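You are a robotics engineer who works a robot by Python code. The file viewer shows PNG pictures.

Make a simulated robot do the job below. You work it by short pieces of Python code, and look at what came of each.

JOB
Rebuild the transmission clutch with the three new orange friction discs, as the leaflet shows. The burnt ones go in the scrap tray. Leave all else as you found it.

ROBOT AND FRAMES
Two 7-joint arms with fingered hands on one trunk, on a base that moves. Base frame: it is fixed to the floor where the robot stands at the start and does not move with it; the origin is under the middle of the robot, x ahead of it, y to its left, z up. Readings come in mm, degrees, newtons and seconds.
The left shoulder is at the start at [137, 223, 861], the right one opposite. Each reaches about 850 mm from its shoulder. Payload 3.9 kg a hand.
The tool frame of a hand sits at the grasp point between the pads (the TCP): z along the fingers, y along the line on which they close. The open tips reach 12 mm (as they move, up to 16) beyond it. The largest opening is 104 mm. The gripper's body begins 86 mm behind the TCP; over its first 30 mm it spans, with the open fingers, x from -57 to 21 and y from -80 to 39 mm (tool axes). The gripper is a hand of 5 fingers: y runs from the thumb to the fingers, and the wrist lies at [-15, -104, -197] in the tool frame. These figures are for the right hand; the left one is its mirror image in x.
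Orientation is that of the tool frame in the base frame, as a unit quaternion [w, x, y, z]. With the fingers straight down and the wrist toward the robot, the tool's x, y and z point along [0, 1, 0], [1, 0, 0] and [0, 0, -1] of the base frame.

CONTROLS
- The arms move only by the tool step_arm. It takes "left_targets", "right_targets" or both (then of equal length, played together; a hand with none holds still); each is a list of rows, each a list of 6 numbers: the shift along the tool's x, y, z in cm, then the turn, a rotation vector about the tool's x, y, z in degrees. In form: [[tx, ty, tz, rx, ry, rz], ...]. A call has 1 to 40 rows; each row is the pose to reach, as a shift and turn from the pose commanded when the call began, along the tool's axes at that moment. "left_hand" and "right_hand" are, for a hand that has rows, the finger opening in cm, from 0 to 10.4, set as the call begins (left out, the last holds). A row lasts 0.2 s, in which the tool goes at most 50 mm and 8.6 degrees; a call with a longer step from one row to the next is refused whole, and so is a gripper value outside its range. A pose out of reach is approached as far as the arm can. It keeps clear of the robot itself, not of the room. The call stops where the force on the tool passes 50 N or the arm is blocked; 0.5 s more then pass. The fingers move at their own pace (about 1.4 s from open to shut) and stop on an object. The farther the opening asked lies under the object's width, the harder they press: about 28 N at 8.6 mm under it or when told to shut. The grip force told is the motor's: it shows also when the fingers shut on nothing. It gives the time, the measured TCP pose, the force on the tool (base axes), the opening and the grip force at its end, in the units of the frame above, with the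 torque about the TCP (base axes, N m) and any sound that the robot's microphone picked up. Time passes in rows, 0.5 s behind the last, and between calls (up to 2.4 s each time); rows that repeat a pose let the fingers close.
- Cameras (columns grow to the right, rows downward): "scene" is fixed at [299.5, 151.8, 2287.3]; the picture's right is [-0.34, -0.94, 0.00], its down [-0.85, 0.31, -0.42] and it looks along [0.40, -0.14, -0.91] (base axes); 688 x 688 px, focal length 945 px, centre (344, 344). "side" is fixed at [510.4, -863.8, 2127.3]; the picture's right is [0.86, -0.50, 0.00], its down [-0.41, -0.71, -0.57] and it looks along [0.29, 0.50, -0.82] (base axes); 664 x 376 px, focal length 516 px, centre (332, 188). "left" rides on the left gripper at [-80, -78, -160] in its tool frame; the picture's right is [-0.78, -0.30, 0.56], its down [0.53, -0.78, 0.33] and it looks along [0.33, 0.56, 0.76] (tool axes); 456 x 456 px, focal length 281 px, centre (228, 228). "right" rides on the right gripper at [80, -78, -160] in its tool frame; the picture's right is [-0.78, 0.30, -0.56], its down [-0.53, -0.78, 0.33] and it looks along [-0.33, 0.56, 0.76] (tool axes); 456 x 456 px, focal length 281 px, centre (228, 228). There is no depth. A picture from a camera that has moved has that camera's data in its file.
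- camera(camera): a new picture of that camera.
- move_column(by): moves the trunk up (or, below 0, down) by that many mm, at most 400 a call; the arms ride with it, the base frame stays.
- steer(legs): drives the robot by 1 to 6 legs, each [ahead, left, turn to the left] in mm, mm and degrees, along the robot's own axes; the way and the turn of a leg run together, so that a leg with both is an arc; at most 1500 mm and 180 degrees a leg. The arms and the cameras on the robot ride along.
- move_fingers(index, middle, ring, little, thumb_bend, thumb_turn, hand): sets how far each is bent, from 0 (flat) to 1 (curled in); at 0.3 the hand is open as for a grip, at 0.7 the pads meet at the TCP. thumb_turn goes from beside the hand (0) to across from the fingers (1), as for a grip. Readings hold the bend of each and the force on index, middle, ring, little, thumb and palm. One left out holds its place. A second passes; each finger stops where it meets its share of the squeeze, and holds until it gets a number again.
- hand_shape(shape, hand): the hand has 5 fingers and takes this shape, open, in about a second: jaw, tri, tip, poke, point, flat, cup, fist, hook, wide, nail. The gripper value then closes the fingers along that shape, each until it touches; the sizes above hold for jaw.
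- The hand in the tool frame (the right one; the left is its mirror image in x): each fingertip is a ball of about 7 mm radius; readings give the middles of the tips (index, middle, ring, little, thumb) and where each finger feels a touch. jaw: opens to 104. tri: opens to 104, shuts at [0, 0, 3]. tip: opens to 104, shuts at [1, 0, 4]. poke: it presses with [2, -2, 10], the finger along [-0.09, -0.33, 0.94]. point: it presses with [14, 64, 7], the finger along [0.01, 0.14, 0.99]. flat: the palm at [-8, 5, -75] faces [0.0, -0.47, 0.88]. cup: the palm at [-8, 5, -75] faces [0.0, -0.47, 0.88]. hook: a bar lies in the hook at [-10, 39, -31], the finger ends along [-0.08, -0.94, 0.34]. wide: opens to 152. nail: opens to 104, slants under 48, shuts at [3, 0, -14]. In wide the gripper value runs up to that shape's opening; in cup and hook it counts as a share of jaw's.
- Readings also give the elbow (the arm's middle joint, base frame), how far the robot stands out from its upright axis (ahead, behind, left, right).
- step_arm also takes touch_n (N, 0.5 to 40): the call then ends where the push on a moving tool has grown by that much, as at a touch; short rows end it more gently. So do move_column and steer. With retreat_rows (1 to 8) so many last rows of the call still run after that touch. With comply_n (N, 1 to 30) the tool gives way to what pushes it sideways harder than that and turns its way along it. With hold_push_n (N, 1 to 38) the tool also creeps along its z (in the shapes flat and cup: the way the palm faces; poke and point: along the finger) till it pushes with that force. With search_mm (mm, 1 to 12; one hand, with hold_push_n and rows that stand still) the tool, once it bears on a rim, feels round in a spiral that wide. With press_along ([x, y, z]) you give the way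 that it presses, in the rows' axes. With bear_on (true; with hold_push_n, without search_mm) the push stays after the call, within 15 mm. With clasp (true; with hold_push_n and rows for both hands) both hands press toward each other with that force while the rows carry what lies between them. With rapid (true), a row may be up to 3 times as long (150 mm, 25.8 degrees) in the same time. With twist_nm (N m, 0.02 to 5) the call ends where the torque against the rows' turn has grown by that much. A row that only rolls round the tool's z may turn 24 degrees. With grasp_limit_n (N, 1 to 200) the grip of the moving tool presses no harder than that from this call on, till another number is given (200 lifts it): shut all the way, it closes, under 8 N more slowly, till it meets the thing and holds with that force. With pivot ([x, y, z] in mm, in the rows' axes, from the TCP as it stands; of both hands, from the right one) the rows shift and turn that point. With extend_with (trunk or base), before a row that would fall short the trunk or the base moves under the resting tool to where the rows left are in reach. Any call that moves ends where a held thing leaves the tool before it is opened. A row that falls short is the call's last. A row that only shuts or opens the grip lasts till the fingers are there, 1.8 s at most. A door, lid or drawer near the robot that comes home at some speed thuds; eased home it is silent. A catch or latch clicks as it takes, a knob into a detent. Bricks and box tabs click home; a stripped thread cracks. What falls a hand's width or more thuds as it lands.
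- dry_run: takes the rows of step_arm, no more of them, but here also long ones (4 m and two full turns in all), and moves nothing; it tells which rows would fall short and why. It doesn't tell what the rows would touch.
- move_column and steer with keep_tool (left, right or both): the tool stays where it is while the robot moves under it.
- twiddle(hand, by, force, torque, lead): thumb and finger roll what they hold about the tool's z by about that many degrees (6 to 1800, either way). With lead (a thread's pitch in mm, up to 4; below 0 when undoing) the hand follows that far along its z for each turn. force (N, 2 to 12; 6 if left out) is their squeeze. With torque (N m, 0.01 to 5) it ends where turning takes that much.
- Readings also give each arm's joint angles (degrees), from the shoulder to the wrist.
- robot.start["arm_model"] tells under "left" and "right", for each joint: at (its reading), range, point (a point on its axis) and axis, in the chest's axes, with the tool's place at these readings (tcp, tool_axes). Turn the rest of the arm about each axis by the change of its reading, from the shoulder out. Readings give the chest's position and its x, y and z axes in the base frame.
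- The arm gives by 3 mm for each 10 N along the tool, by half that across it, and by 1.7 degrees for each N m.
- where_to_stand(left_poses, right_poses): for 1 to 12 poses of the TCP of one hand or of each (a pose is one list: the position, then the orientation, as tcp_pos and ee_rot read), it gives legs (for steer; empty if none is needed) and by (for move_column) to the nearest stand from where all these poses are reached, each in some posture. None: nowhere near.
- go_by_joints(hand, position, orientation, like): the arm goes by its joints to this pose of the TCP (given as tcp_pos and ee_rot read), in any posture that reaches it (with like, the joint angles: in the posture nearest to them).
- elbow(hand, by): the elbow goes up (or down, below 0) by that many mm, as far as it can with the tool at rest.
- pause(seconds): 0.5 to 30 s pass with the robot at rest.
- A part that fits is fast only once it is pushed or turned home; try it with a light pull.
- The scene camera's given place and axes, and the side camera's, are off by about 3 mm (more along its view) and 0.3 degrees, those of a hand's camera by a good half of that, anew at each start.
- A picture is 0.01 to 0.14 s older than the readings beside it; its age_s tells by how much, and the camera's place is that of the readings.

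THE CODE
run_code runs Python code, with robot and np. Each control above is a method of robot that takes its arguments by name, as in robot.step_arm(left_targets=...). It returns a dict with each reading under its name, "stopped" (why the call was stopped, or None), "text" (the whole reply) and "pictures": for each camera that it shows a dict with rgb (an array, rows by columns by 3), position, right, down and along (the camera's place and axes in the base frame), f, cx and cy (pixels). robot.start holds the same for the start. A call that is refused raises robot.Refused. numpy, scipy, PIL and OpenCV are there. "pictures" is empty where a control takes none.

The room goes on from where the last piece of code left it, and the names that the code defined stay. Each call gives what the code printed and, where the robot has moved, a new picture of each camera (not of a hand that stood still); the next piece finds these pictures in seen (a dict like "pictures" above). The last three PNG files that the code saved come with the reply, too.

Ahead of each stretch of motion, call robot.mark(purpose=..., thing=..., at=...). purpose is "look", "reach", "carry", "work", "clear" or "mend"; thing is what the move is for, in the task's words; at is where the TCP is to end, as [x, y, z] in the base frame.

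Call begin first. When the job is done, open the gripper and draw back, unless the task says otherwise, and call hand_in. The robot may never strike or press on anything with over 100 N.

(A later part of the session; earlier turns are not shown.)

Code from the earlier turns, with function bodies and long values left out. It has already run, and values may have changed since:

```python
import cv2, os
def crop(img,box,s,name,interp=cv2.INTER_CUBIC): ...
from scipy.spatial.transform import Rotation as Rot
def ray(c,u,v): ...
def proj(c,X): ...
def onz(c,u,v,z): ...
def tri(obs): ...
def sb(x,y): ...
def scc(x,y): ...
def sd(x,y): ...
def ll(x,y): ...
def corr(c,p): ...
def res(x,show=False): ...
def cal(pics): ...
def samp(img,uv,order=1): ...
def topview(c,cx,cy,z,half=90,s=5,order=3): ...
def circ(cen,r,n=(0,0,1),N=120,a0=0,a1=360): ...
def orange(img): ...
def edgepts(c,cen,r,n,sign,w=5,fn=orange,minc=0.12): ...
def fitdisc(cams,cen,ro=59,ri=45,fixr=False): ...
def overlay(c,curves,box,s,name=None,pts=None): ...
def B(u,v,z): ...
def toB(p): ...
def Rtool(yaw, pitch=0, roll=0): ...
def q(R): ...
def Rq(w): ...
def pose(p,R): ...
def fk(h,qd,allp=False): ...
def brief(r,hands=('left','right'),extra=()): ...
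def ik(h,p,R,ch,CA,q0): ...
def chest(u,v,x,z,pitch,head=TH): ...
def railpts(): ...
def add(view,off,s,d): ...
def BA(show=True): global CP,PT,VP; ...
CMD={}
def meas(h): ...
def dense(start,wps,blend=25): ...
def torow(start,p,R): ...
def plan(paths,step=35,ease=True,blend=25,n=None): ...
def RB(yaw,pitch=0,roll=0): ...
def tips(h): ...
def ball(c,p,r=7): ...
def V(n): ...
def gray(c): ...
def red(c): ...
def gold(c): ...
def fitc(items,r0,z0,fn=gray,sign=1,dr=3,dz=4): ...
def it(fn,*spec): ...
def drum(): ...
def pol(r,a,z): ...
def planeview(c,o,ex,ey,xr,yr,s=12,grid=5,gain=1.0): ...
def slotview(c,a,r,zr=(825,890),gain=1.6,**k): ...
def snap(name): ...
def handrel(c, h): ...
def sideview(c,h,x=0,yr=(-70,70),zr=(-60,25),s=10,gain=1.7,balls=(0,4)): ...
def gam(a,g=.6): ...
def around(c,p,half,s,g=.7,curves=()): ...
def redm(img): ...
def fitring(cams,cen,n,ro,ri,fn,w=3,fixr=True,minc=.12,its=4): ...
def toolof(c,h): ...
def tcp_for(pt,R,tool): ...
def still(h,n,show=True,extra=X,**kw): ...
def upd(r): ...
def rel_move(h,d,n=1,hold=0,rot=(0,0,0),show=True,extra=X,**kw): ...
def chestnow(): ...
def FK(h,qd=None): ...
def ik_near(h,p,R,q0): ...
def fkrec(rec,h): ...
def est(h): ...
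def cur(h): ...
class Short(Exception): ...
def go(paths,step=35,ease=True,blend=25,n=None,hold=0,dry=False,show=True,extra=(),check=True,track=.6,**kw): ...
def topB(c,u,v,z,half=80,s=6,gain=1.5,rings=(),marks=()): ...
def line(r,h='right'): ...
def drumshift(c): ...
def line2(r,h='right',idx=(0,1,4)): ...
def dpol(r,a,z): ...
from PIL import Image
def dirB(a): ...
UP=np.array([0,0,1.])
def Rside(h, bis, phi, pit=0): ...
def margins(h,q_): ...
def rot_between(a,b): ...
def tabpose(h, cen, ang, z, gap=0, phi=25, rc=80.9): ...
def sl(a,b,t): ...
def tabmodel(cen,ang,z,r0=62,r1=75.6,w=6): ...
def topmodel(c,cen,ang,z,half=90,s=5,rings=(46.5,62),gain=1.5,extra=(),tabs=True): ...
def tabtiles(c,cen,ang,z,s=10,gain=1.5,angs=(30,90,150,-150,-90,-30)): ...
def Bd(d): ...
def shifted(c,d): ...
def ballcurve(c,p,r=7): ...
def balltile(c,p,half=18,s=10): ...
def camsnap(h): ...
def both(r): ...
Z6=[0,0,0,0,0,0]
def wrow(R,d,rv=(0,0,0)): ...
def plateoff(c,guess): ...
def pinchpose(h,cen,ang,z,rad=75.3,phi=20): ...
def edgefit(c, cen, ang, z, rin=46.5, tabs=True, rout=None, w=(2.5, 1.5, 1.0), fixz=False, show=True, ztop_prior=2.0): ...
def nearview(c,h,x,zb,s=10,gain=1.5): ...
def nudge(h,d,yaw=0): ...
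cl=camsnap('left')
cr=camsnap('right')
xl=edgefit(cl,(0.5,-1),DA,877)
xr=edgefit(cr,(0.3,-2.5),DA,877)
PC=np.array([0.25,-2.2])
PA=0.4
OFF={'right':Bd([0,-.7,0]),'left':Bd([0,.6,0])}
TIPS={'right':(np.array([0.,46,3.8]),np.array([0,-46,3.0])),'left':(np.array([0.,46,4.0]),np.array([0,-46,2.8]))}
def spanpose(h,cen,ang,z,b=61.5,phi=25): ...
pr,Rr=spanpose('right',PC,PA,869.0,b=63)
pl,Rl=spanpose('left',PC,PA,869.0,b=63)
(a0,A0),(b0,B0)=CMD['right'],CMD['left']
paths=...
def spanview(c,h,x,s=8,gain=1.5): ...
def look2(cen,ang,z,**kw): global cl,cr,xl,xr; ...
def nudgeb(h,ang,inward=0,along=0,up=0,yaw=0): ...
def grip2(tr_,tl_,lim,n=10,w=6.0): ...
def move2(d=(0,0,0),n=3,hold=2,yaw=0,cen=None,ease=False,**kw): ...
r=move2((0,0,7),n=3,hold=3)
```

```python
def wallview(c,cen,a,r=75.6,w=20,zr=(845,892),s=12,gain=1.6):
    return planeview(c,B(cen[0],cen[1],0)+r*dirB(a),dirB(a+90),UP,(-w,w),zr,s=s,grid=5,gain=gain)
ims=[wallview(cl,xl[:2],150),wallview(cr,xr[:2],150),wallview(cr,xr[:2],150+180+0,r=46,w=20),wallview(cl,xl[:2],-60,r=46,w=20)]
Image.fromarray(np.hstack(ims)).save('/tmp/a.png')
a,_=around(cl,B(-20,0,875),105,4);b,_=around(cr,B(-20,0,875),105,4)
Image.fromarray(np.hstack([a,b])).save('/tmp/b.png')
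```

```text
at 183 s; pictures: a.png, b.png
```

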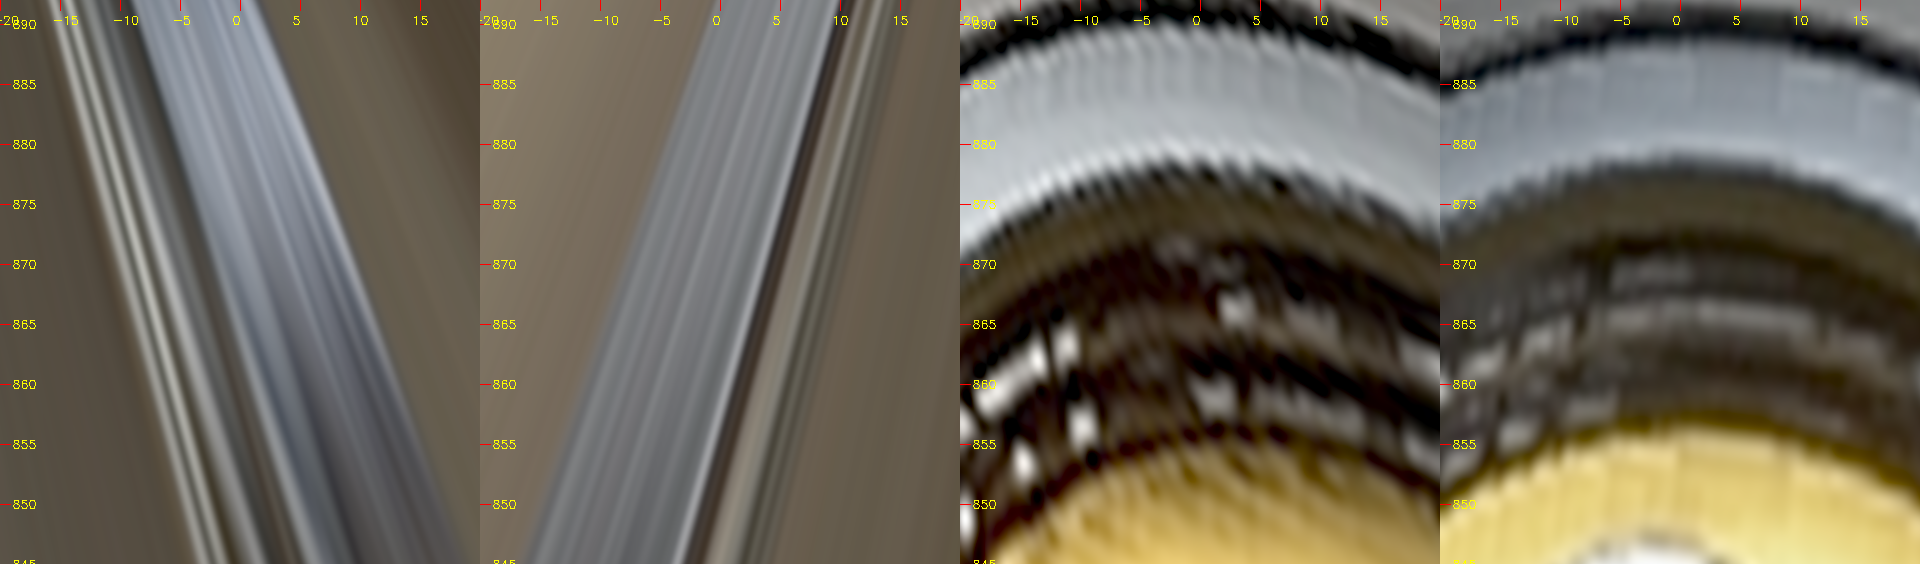

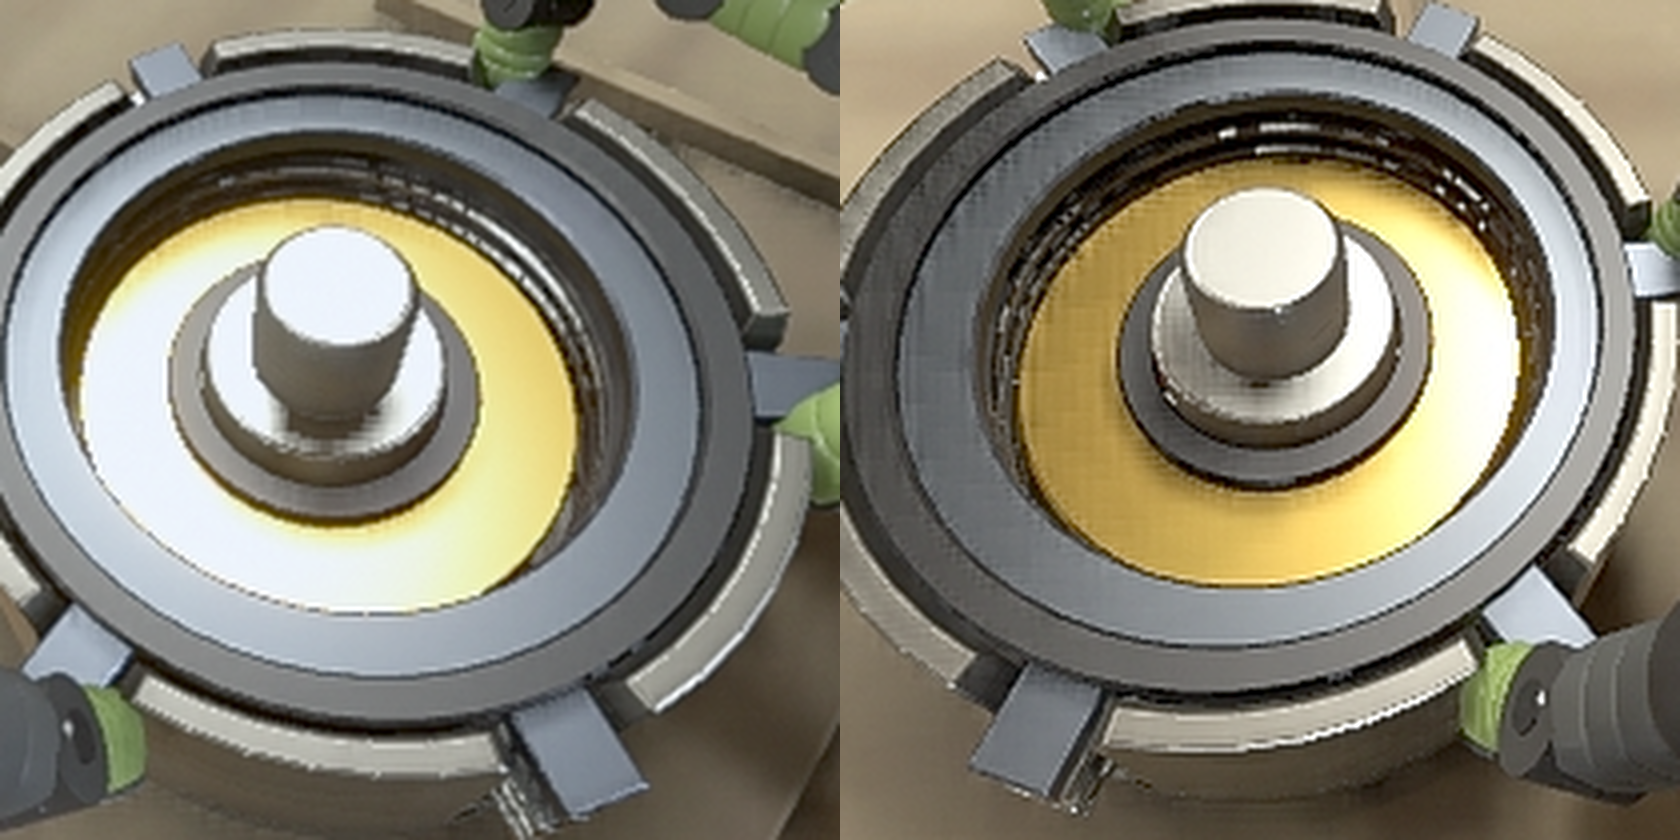

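```python
r=go({'right':[nudgeb('right',PA,-1.2,0,12)],'left':[nudgeb('left',PA,-.8,0,12)]},n=4,hold=2,ease=False,track=0,show=False);both(r)
rel=look2((-.8,-3.5),PA,891)
```

```text
t 184.1 
  right [-28.9 -57.1 888.6] F_B [ 1.51  3.63 -1.65] M [-0.02, 0.0, -0.04] ff [4.7, 0.1, 0.1, 0.0, 4.7, 0.0]
      tip [0.2, 41.4, 4.0] touch [0.5, 40.4, 1.4]
      tip [1.2, -44.8, 3.1] touch [-0.9, -43.1, 0.0]
  left [ 30.3  53.2 890.8] F_B [-1.4  -3.17 -1.99] M [0.05, 0.03, -0.01] ff [5.0, 0.0, 0.1, 0.1, 4.8, 0.1]
      tip [-1.8, 44.8, 4.1] touch [-0.8, 43.6, 1.7]
      tip [-1.2, -45.3, 3.2] touch [-1.3, -42.8, 0.7]
fit u,v,z,ang [ 7.5000e-01 -4.2300e+00  8.9063e+02  6.5000e-01] n 73 mad 0.31
fit u,v,z,ang [-3.2000e-01 -6.2100e+00  8.8952e+02  5.9000e-01] n 86 mad 0.26
left index (c,b,vs top) [44.4 61.1 -2.3] thumb [-45.7  62.   -2.6]
right index (c,b,vs top) [42.3 58.5 -3.7] thumb [-43.9  57.5  -3.3]
at 184 s; pictures: scene, right, left, side, a.png
```

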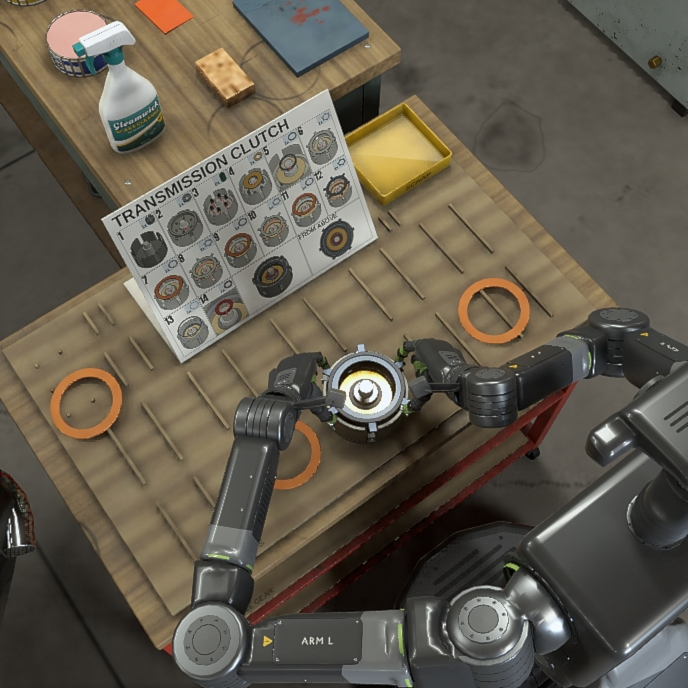

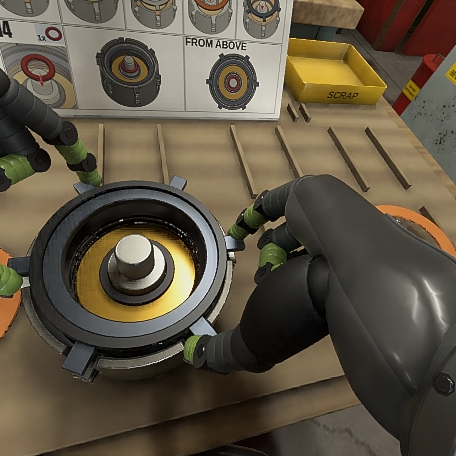

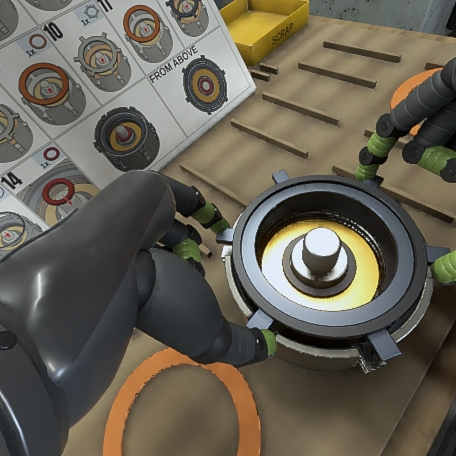

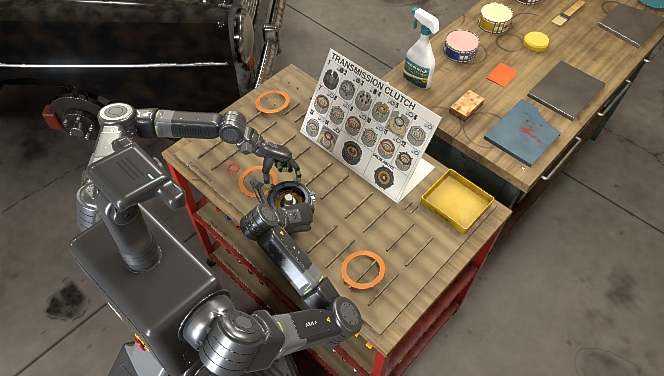

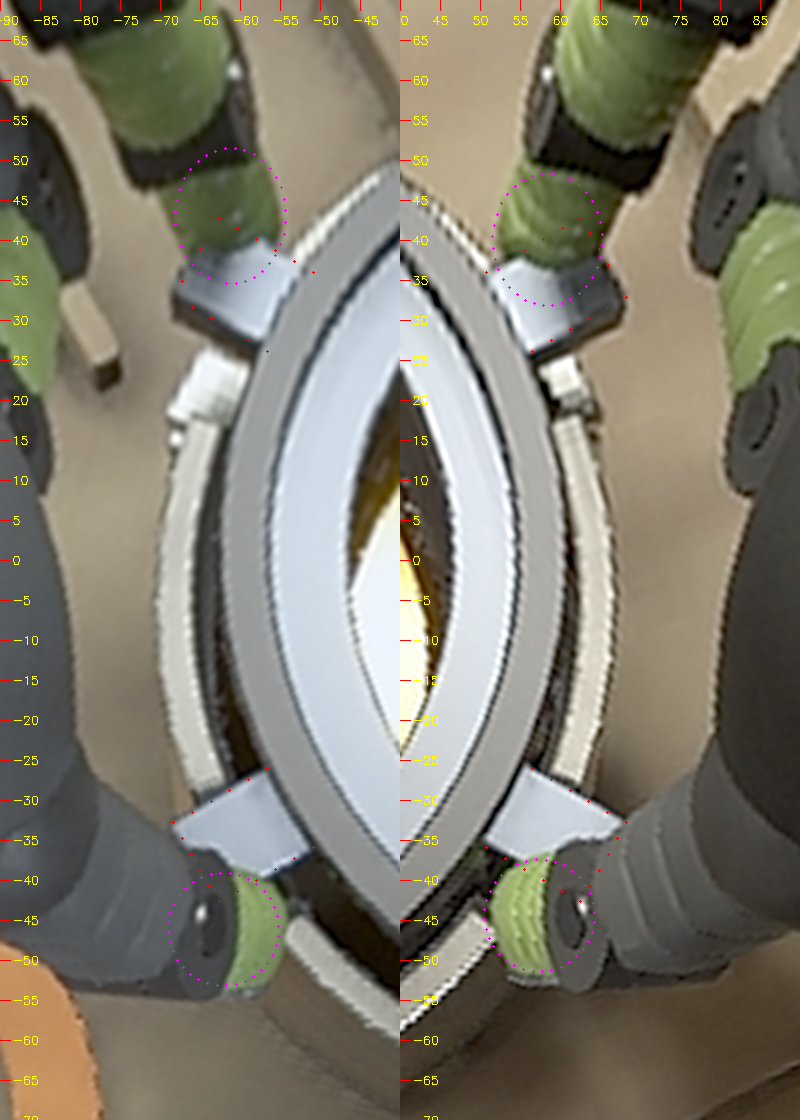

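```python
cl_0,cr_0=cl,cr
r=move2((0,0,16),n=3,hold=1)
rel=look2((0,-5),PA,906)
def cmp(a,b,box,s=5):
    x0,y0,x1,y1=box;A=cv2.cvtColor(np.ascontiguousarray(a['rgb'][y0:y1,x0:x1]),cv2.COLOR_RGB2GRAY);B_=cv2.cvtColor(np.ascontiguousarray(b['rgb'][y0:y1,x0:x1]),cv2.COLOR_RGB2GRAY)
    return cv2.resize(np.dstack([A,B_,B_]),None,fx=s,fy=s,interpolation=cv2.INTER_CUBIC)
Image.fromarray(np.hstack([cmp(cl_0,cl,(205,160,456,400),4),cmp(cr_0,cr,(0,160,251,400),4)])).save('/tmp/b.png')
```

```text
t 185.0 
  right [-29.1 -57.2 906.9] F_B [ 2.29  3.18 -1.8 ] M [-0.05, 0.0, 0.01] ff [4.9, 0.0, 0.0, 0.0, 4.6, 0.0]
      tip [0.2, 41.4, 4.0] touch [0.1, 40.5, 2.2]
      tip [1.2, -44.8, 3.1] touch [-1.9, -42.8, 0.2]
  left [ 31.4  52.5 907.6] F_B [-2.25 -2.67 -1.3 ] M [-0.03, 0.02, 0.01] ff [4.9, 0.0, 0.0, 0.0, 4.8, 0.1]
      tip [-1.8, 44.8, 4.1] touch [0.0, 42.6, 2.0]
      tip [-1.2, -45.3, 3.2] touch [-1.0, -41.9, 0.6]
fit u,v,z,ang [ 8.9000e-01 -4.0900e+00  9.0615e+02  3.4000e-01] n 72 mad 0.23
fit u,v,z,ang [ 8.9000e-01 -5.8800e+00  9.0683e+02  4.0000e-02] n 85 mad 0.24
left index (c,b,vs top) [44.9 61.4 -2.5] thumb [-45.2  61.8  -2.8]
right index (c,b,vs top) [42.6 58.2 -3.4] thumb [-43.6  57.8  -3.1]
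at 185 s; pictures: scene, right, left, side, a.png
```

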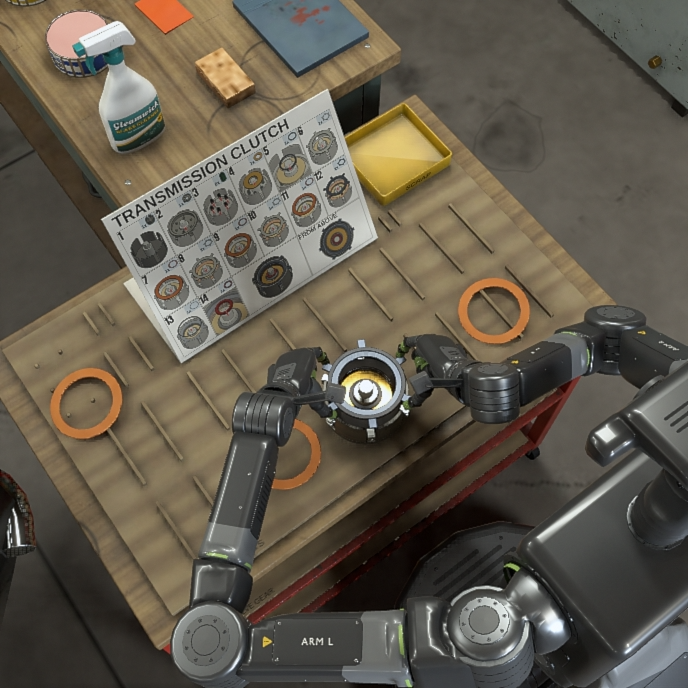

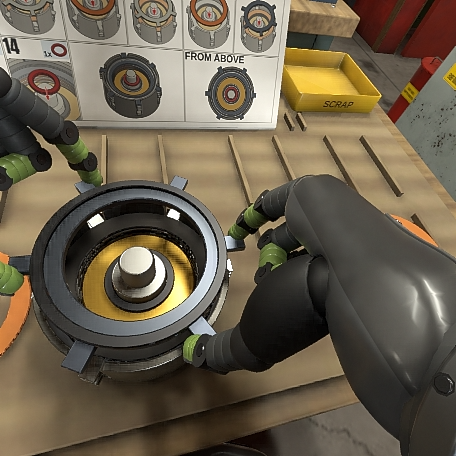

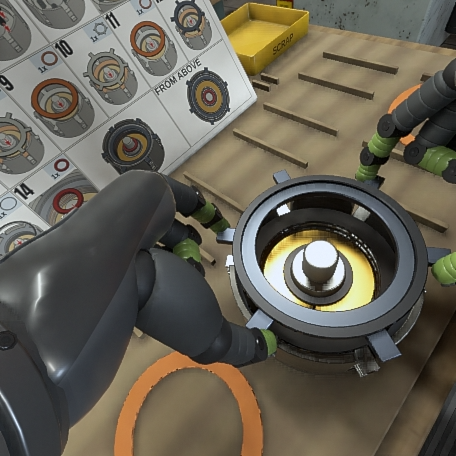

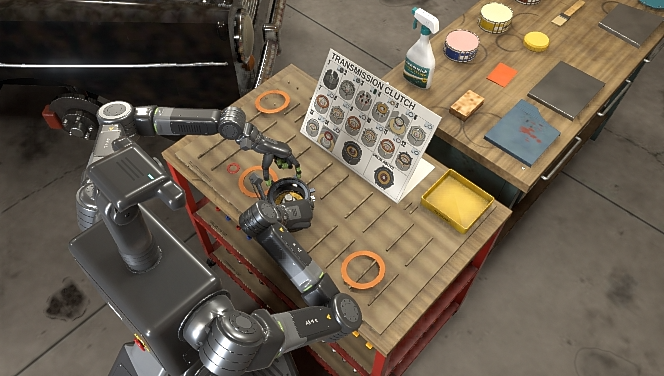

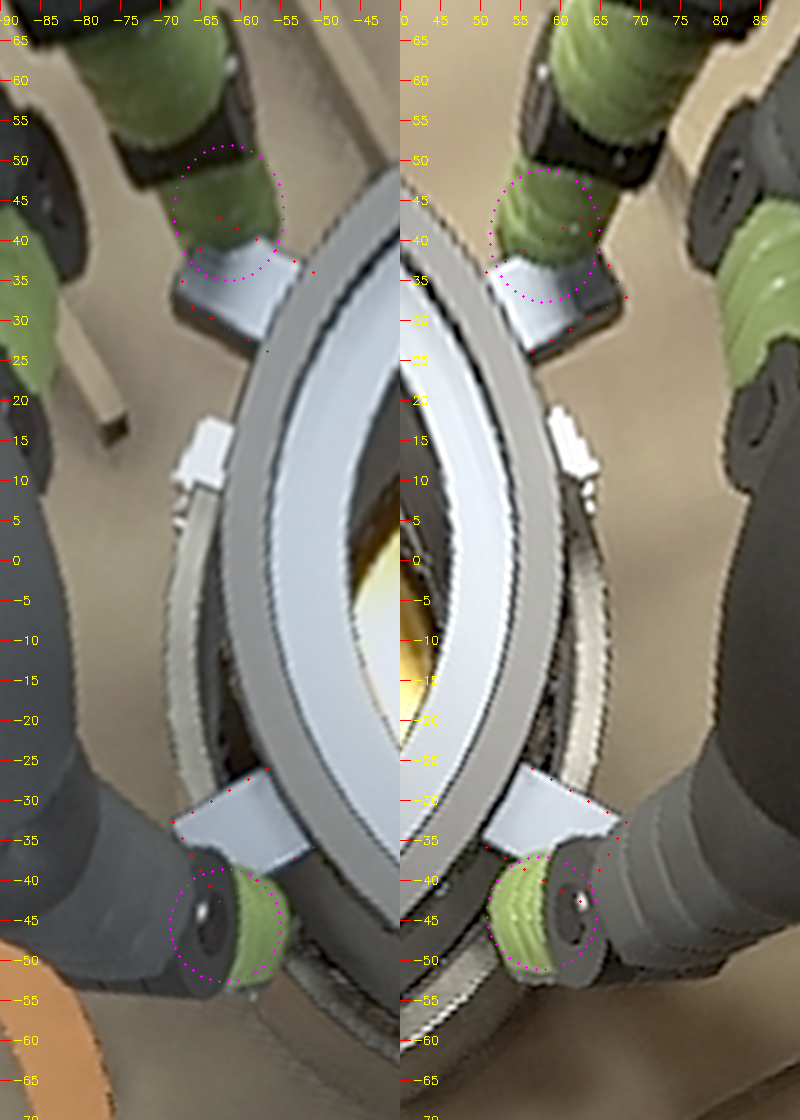

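```python
def carry2(cen,wps,step=15,hold=1,blend=20,dry=False,n=None,**kw):
    # wps: (u, v, dz, yaw) of the part's centre, dz and yaw counted from now
    c0=B(cen[0],cen[1],0)
    W=[(B(u,v,dz),Rot.from_euler('z',yw,degrees=True)) for u,v,dz,yw in wps]
    f,L=dense((c0,Rot.identity()),W,blend)
    if n is None: n=max(2,int(np.ceil(L/step*1.25)))
    t=np.arange(1,n+1)/n;a=.2;t=np.where(t<a,t*t/(2*a),np.where(t>1-a,1-a-(1-t)**2/(2*a),t-a/2))/(1-a)
    args={};end={}
    for h in('right','left'):
        p,R=CMD[h];rows=[]
        for x in t:
            c,Q=f(x*L);rows.append(torow(CMD[h],c+Q.apply(p-c0),Q*R))
        end[h]=(c+Q.apply(p-c0),Q*R);args[h+'_targets']=rows+[rows[-1]]*hold
    tx=robot.dry_run(**args)['text']
    if dry or 'every row is in reach' not in tx:
        print(n,tx[:600])
        if dry: return None
        raise Short(tx)
    r=upd(robot.step_arm(**args,**kw));both(r)
    for h in end:
        if r['stopped'] is None: CMD[h]=end[h]
        else: CMD[h]=est(h)
        print(h,'est-cmd',(toB(est(h)[0])-toB(CMD[h][0])).round(1),r[h+'_joint angles'])
    return r
wps=[(12,8,11,2),(140,152,11,27),(155,170,-8,29.6),(155,170,-74,29.6)]
carry2((0.9,-5),wps,dry=True)
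robot.mark(purpose='carry',thing='pressure plate with the snap ring',at=[float(x) for x in B(155,107,827)])
r=carry2((0.9,-5),wps,step=16,hold=2)
rel=look2((155,170),30,832.5)
```

```text
26 every row is in reach
left fingertips at the last pose, as now bent (base frame): [[946.0, 199.0, 829.0], [890.0, 219.0, 879.0], [883.0, 236.0, 878.0], [879.0, 246.0, 879.0], [860.0, 174.0, 829.0]]
right fingertips at the last pose, as now bent (base frame): [[980.0, 81.0, 831.0], [947.0, 36.0, 880.0], [950.0, 18.0, 880.0], [952.0, 6.0, 880.0], [897.0, 57.0, 831.0]]
t 190.6 
  right [153.6 110.2 832.7] F_B [ 0.25  3.86 -1.71] M [0.01, -0.04, 0.04] ff [4.5, 0.0, 0.1, 0.0, 4.2, 0.0]
      tip [0.1, 42.3, 4.3] touch [-0.4, 40.5, 2.0]
      tip [1.2, -44.8, 3.1] touch [0.2, -42.5, 0.5]
  left [152.1 235.9 832.3] F_B [-0.11 -4.01 -1.56] M [0.03, 0.04, -0.01] ff [4.9, 0.1, 0.1, 0.0, 4.7, 0.0]
      tip [-1.8, 44.8, 4.1] touch [-0.6, 42.8, 1.9]
      tip [-1.2, -45.3, 3.2] touch [-0.2, -42.8, 1.2]
right est-cmd [0.2 1.4 0.6] [72.8, -6.9, -84.9, 54.0, 39.6, -48.8, 82.9]
left est-cmd [-1.  -1.8  0.4] [67.1, 56.3, -76.8, 75.6, 91.1, -35.1, 19.5]
fit u,v,z,ang [153.27 172.51 832.32  30.26] n 75 mad 0.11
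fit u,v,z,ang [152.44 169.53 833.11  30.1 ] n 85 mad 0.16
left index (c,b,vs top) [45.9 60.5 -3.2] thumb [-44.2  61.5  -3.3]
right index (c,b,vs top) [43.5 57.2 -3. ] thumb [-43.6  56.1  -2. ]
at 191 s; pictures: scene, right, left, side, a.png
```

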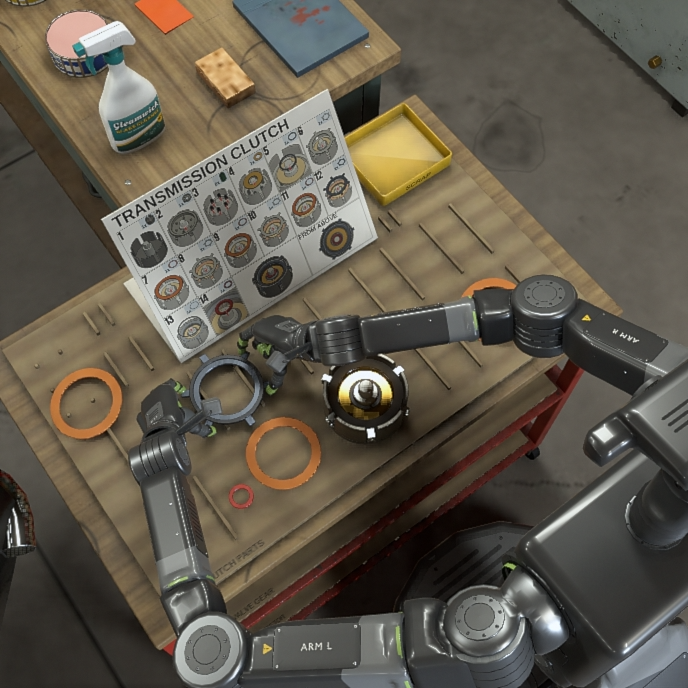

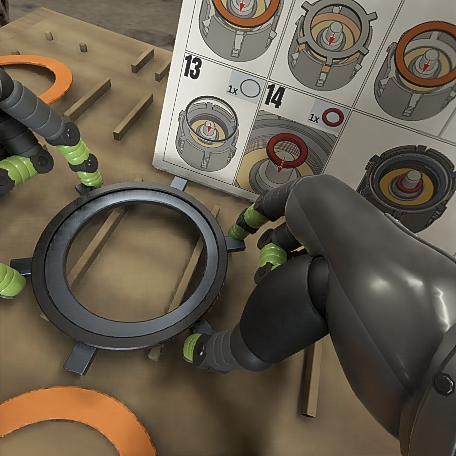

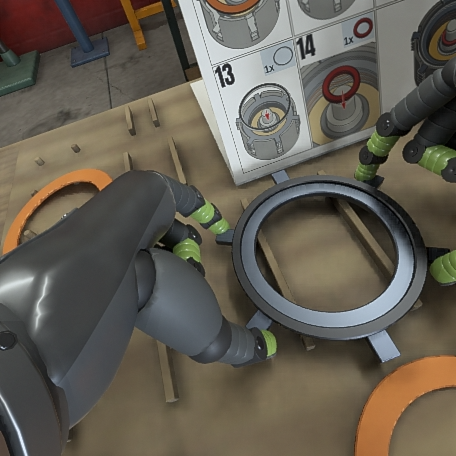

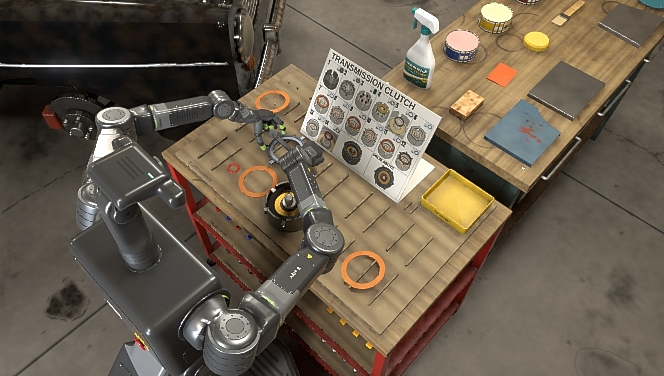

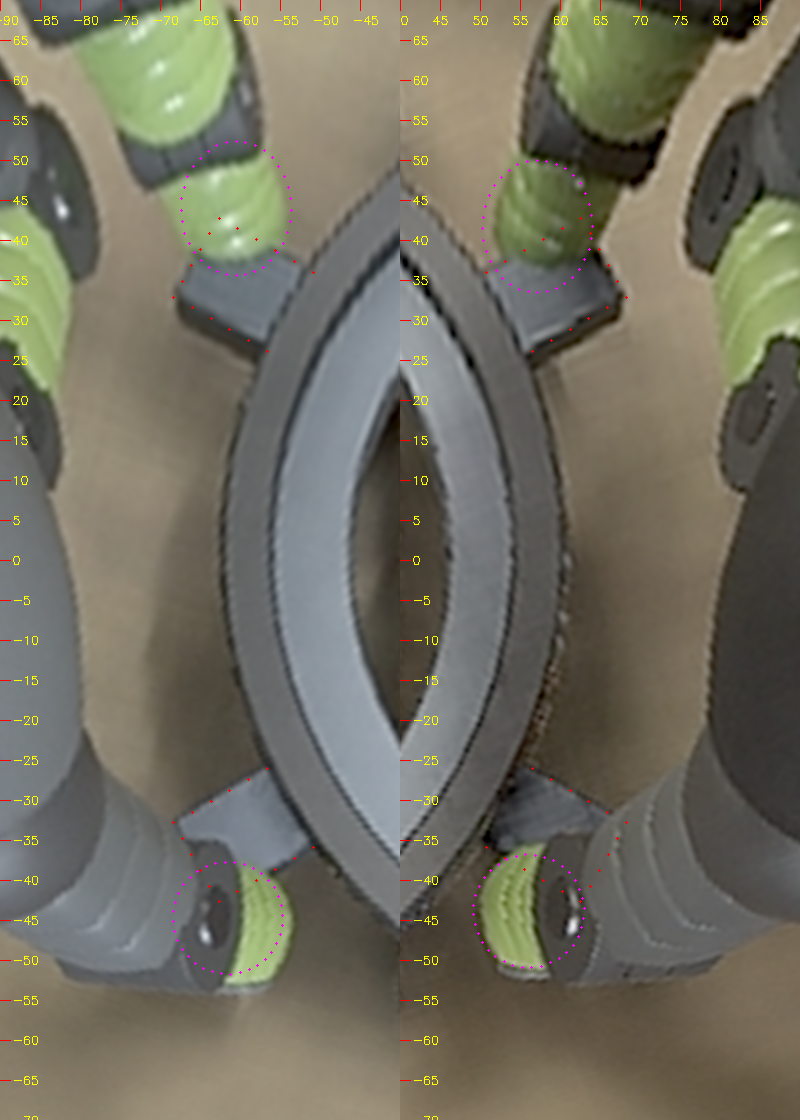

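```python
r=move2((3,-1,-7),n=3,hold=2)
```

```text
t 191.7 
  right [156.7 111.7 828. ] F_B [-0.86  3.34  0.99] M [0.03, -0.01, -0.01] ff [3.7, 0.0, 0.0, 0.0, 4.8, 0.0]
      tip [0.1, 41.2, 3.9] touch [0.1, 40.3, 1.9]
      tip [1.2, -44.8, 3.1] touch [0.7, -43.2, 0.6]
  left [154.4 233.  826.7] F_B [-0.96 -2.49  1.38] M [0.0, 0.03, -0.04] ff [4.3, 0.0, 0.0, 0.1, 5.1, 0.0]
      tip [-1.0, 43.3, 3.7] touch [0.5, 41.6, 1.8]
      tip [-1.2, -45.3, 3.2] touch [-0.8, -42.4, 0.8]
at 192 s; pictures: scene, right, left, side
```

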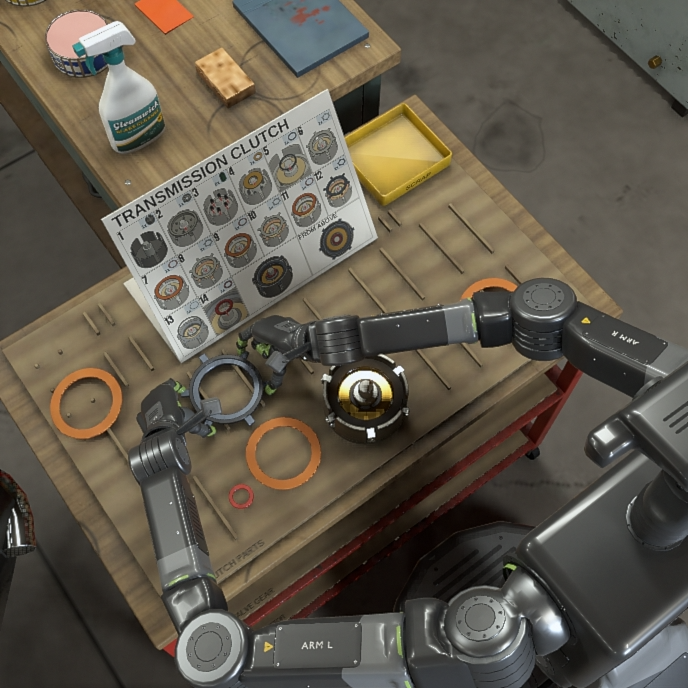

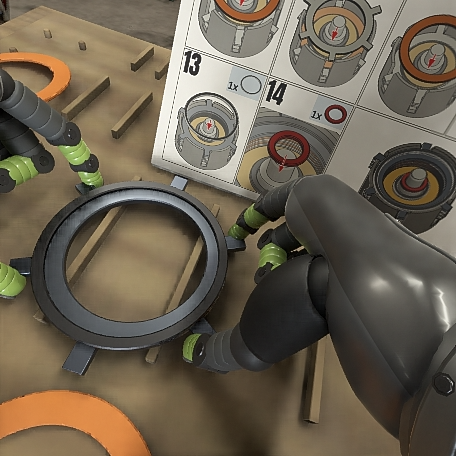

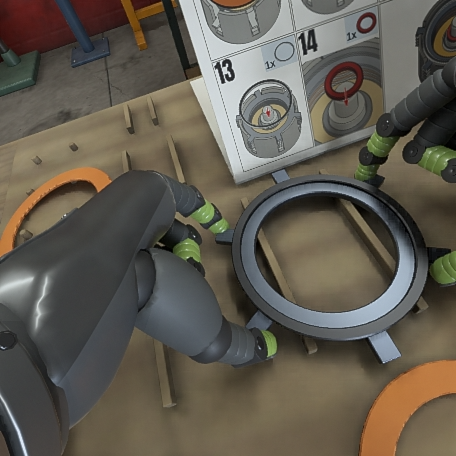

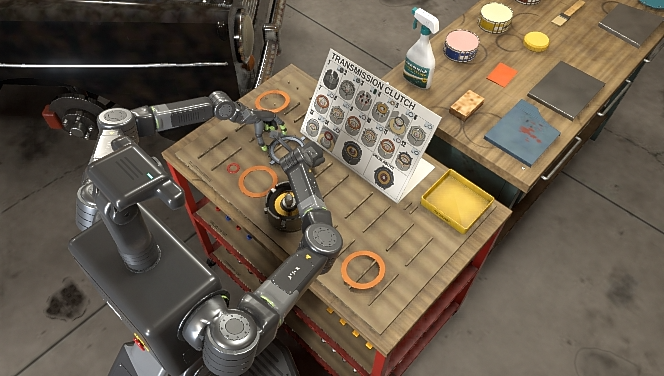

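```python
PLACE={'P':dict(cen=(155.5,170.3),ang=30.2,cmd=dict(CMD))}
DC=np.array([0.2,-1.6]);DA=0.3
def path_to_span(cen,ang,z,b,zc=905,rise=25,phi=25):
    paths={}
    for h in('right','left'):
        p0,R0=CMD[h];p,R=spanpose(h,cen,ang,z,b,phi);top=zc+3.2
        d=p-p0;d[2]=0;L=np.linalg.norm(d);e=d/max(L,1e-6)
        w=[(p0+[0,0,rise],R0)] if p0[2]+rise<top-10 else []
        w+=[(np.r_[(p0+e*min(25,L/4))[:2],top],sl(R0,R,.1)),(np.r_[(p-e*min(10,L/8))[:2],top],sl(R0,R,.95)),(p+[0,0,min(22,top-p[2]-5)],R),(p,R)]
        paths[h]=w
    return paths
robot.mark(purpose='clear',thing='pressure plate',at=[float(x) for x in CMD['right'][0]+[0,0,20]])
r=upd(robot.step_arm(right_targets=[Z6],left_targets=[Z6],right_hand=9.8,left_hand=9.8));both(r)
paths=path_to_span(DC,DA,861.5,63,zc=912)
robot.mark(purpose='reach',thing='top steel plate with its burnt disc',at=[float(x) for x in paths['right'][-1][0]])
r=go(paths,step=24,hold=1,blend=14,track=0,show=False);both(r)
for h in('right','left'): print(h,(toB(est(h)[0])-toB(CMD[h][0])).round(1),r[h+'_joint angles'])
rel=look2(DC,DA,866.2,rin=None)
Image.fromarray(np.hstack([topmodel(cl,xl[:2],xl[3],xl[2],rings=()),topmodel(cr,xr[:2],xr[3],xr[2],rings=())])).save('/tmp/c.png')
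```

```text
t 196.9 
  right [156.5 109.5 827.4] F_B [-0.05  0.38  0.17] M [-0.05, -0.04, 0.04] ff [0.1, 0.0, 0.0, 0.1, 0.1, 0.0]
      tip [-0.2, 56.1, 3.3] touch None
      tip [-0.1, -56.6, 1.8] touch None
  left [154.8 235.7 824.9] F_B [-0.16 -0.23  0.13] M [-0.01, -0.02, 0.01] ff [0.0, 0.0, 0.0, 0.1, 0.0, 0.0]
      tip [0.5, 56.2, 2.5] touch None
      tip [0.4, -56.4, 1.7] touch None
t 201.2 
  right [-30.5 -58.5 863.3] F_B [-0.03 -0.1   0.2 ] M [0.02, -0.02, -0.02] ff [0.1, 0.1, 0.0, 0.1, 0.0, 0.1]
      tip [-0.2, 56.1, 3.3] touch None
      tip [-0.1, -56.6, 1.8] touch None
  left [ 31.8  54.5 864.7] F_B [ 0.26 -0.18 -0.3 ] M [0.0, -0.02, -0.02] ff [0.0, 0.0, 0.0, 0.1, 0.0, 0.0]
      tip [0.5, 56.2, 2.5] touch None
      tip [0.4, -56.4, 1.7] touch None
right [ 1.2 -0.2 -1.3] [71.4, 19.2, -93.6, 121.1, 23.2, -100.1, 136.2]
left [-0.3 -0.3  0.1] [69.2, 54.5, -79.7, 102.9, 85.6, -40.9, 21.4]
fit u,v,z,ang [-1.1000e+00 -5.0000e-01  8.6628e+02  5.1000e-01] n 48 mad 0.11
fit u,v,z,ang [-4.6000e-01 -2.6900e+00  8.6612e+02  6.3000e-01] n 52 mad 0.13
left index (c,b,vs top) [57.5 63.3 -3.1] thumb [-55.1  62.7  -3.5]
right index (c,b,vs top) [57.6 62.6 -3.9] thumb [-55.1  62.4  -3.6]
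at 201 s; pictures: scene, right, left, side, a.png, c.png
```

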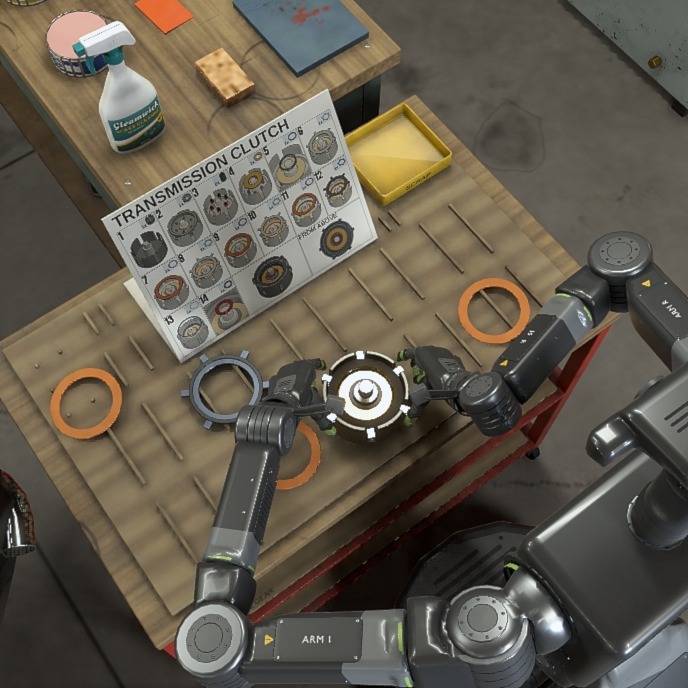

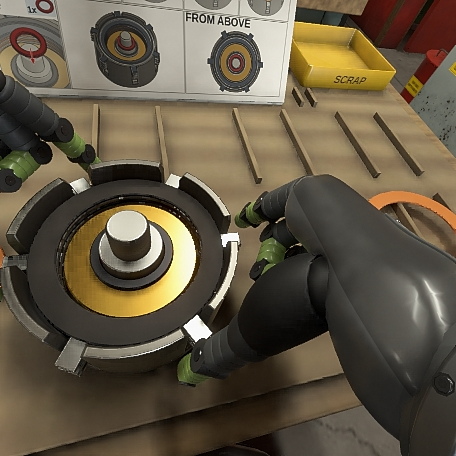

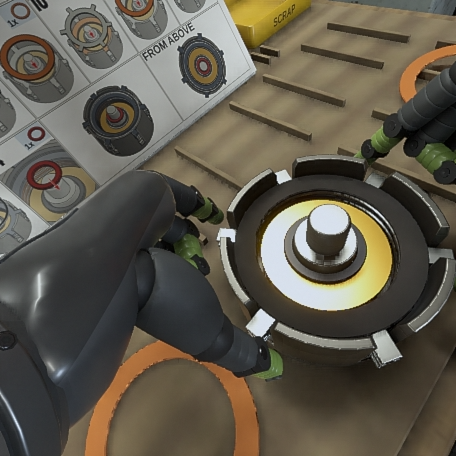

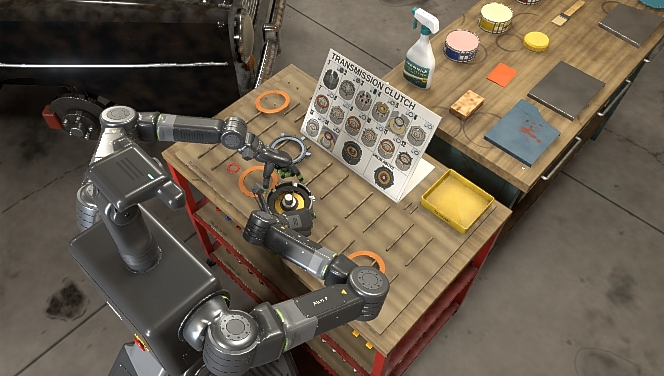

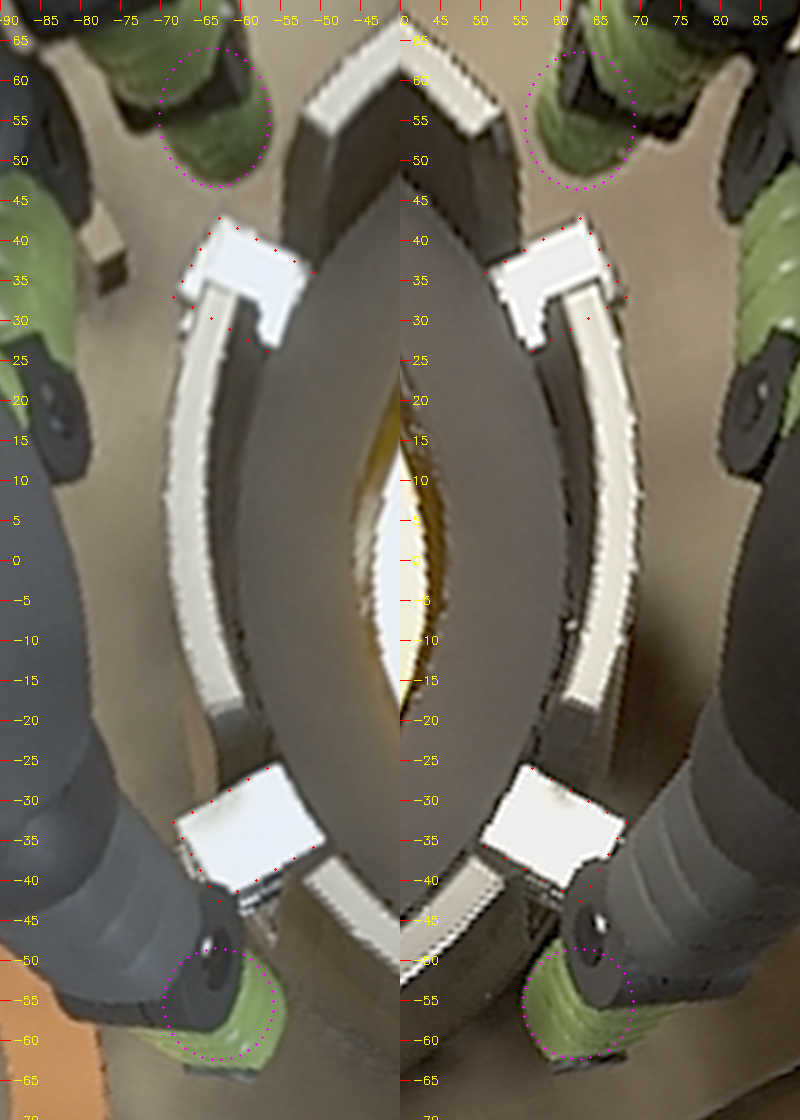

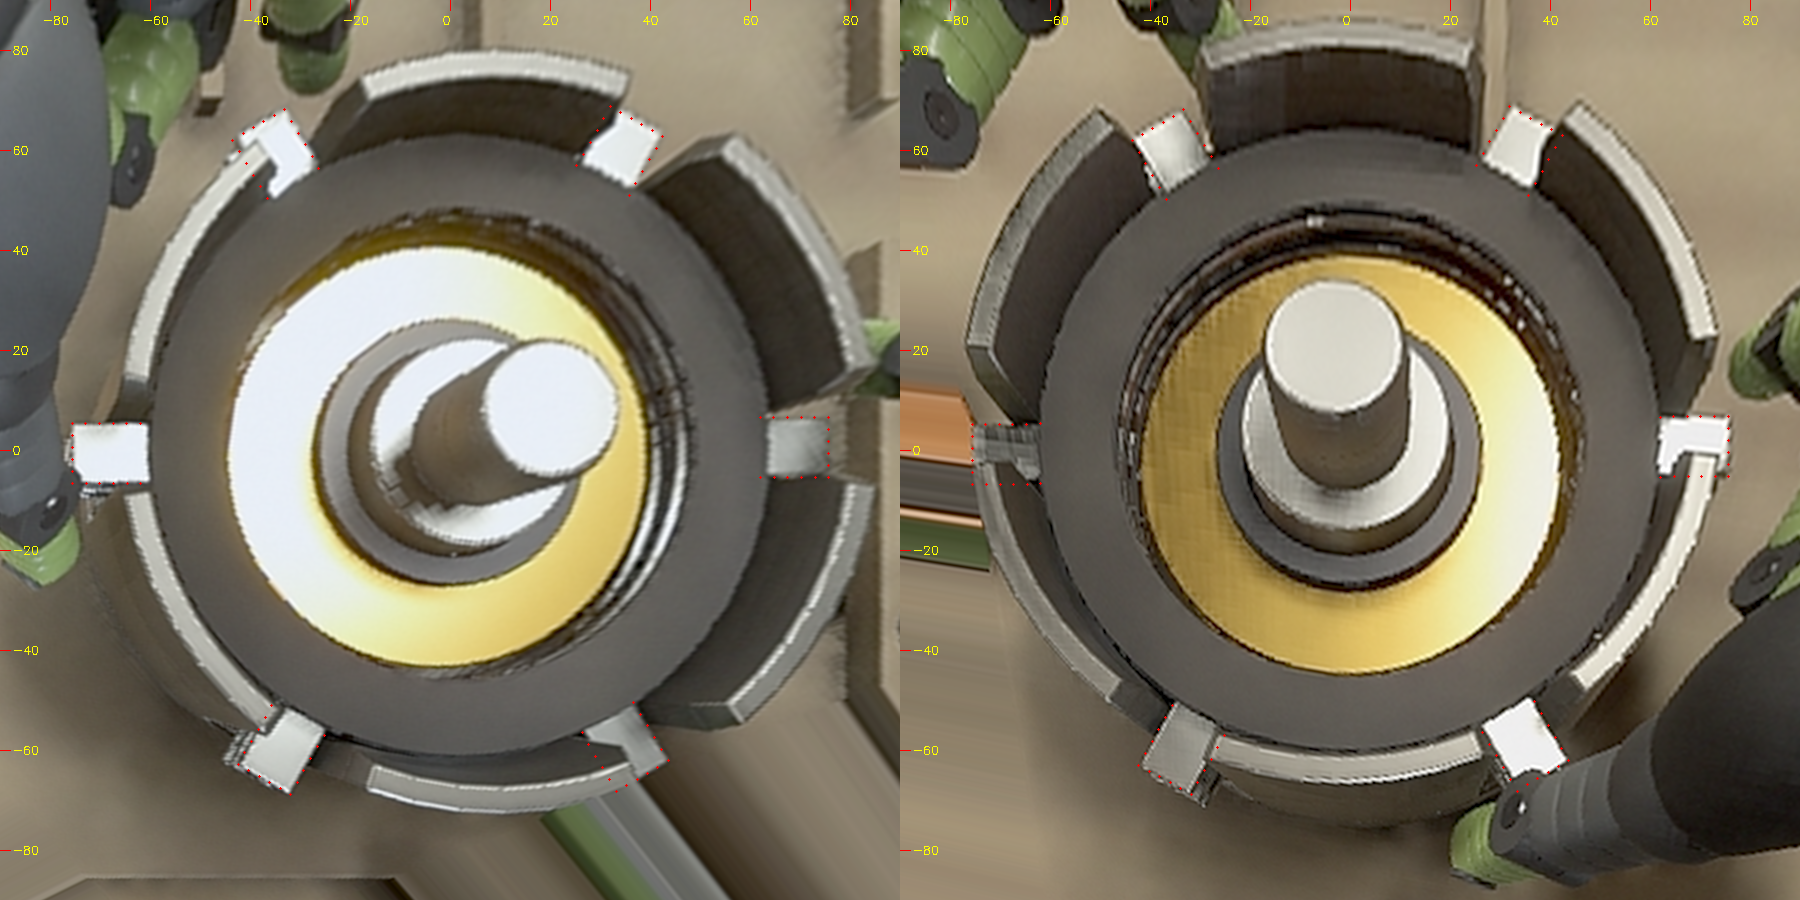

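```python
robot.mark(purpose='reach',thing='top steel plate with its burnt disc',at=[float(x) for x in CMD['right'][0]])
r=grip2(nudgeb('right',DA,.8,-1.2,-.2),nudgeb('left',DA,1.3,-1.2,-.5),4.0,n=9)
rel=look2(DC,DA,866.2,rin=None)
robot.mark(purpose='carry',thing='top steel plate with its burnt disc',at=[float(x) for x in CMD['right'][0]+[0,0,8]])
r=move2((0,0,8),n=3,hold=2)
rel=look2(DC,DA,872,rin=None)
```

```text
t 203.8 
  right [-29.9 -55.6 866.1] F_B [0.52 2.34 2.29] M [-0.17, 0.17, 0.13] ff [0.4, 0.1, 0.0, 0.1, 1.5, 0.1]
      tip [2.2, 44.3, 3.9] touch [3.1, 42.0, 6.4]
      tip [1.6, -49.1, 2.7] touch [5.6, -43.8, 4.8]
  left [ 29.1  51.9 864.3] F_B [-0.19 -2.88  2.11] M [0.12, 0.03, 0.03] ff [2.3, 0.0, 0.1, 0.0, 1.3, 0.0]
      tip [-0.8, 46.4, 3.1] touch [-4.5, 43.0, 4.4]
      tip [-2.2, -48.5, 2.8] touch [-2.8, -43.7, 5.7]
right [1.6 1.5 1.5] [1.2, 4.1, 2.4] 75.0 3.8
left [-2.5 -2.5  1.3] [0.5, -2.5, 2.3] 76.5 3.7
fit u,v,z,ang [-2.1200e+00 -3.8000e-01  8.6629e+02  6.1000e-01] n 51 mad 0.15
fit u,v,z,ang [-1.7300e+00 -2.9500e+00  8.6595e+02  8.2000e-01] n 57 mad 0.13
left index (c,b,vs top) [47.9 59.5 -2.8] thumb [-47.1  58.8  -2.7]
right index (c,b,vs top) [45.3 56.2 -1.4] thumb [-48.1  57.1  -2.1]
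t 205.1 
  right [-32.  -59.3 873.9] F_B [-1.4  -2.05  7.52] M [-0.02, -0.13, -0.05] ff [6.2, 0.0, 0.0, 0.0, 3.5, 0.0]
      tip [0.0, 36.2, 3.9] touch [-1.2, 38.5, 11.5]
      tip [0.2, -40.5, 3.2] touch [-1.9, -43.6, 9.9]
  left [ 30.1  53.7 873.7] F_B [1.25 1.16 4.01] M [0.04, 0.04, 0.01] ff [5.6, 0.0, 0.1, 0.0, 4.1, 0.0]
      tip [0.2, 37.9, 4.3] touch [3.1, 40.7, 10.1]
      tip [1.5, -40.7, 3.1] touch [3.2, -42.5, 9.9]
fit u,v,z,ang [-7.1000e-01  5.6000e-01  8.7527e+02  9.4000e-01] n 19 mad 0.16
fit u,v,z,ang [ 1.1000e-01 -2.8000e+00  8.7141e+02 -3.3000e-01] n 28 mad 0.41
left index (c,b,vs top) [40.7 61.1 -4.1] thumb [-37.9  63.1  -4.6]
right index (c,b,vs top) [37.2 63.9  0.9] thumb [-39.5  64.7   0.5]
at 205 s; pictures: scene, right, left, side, a.png
```

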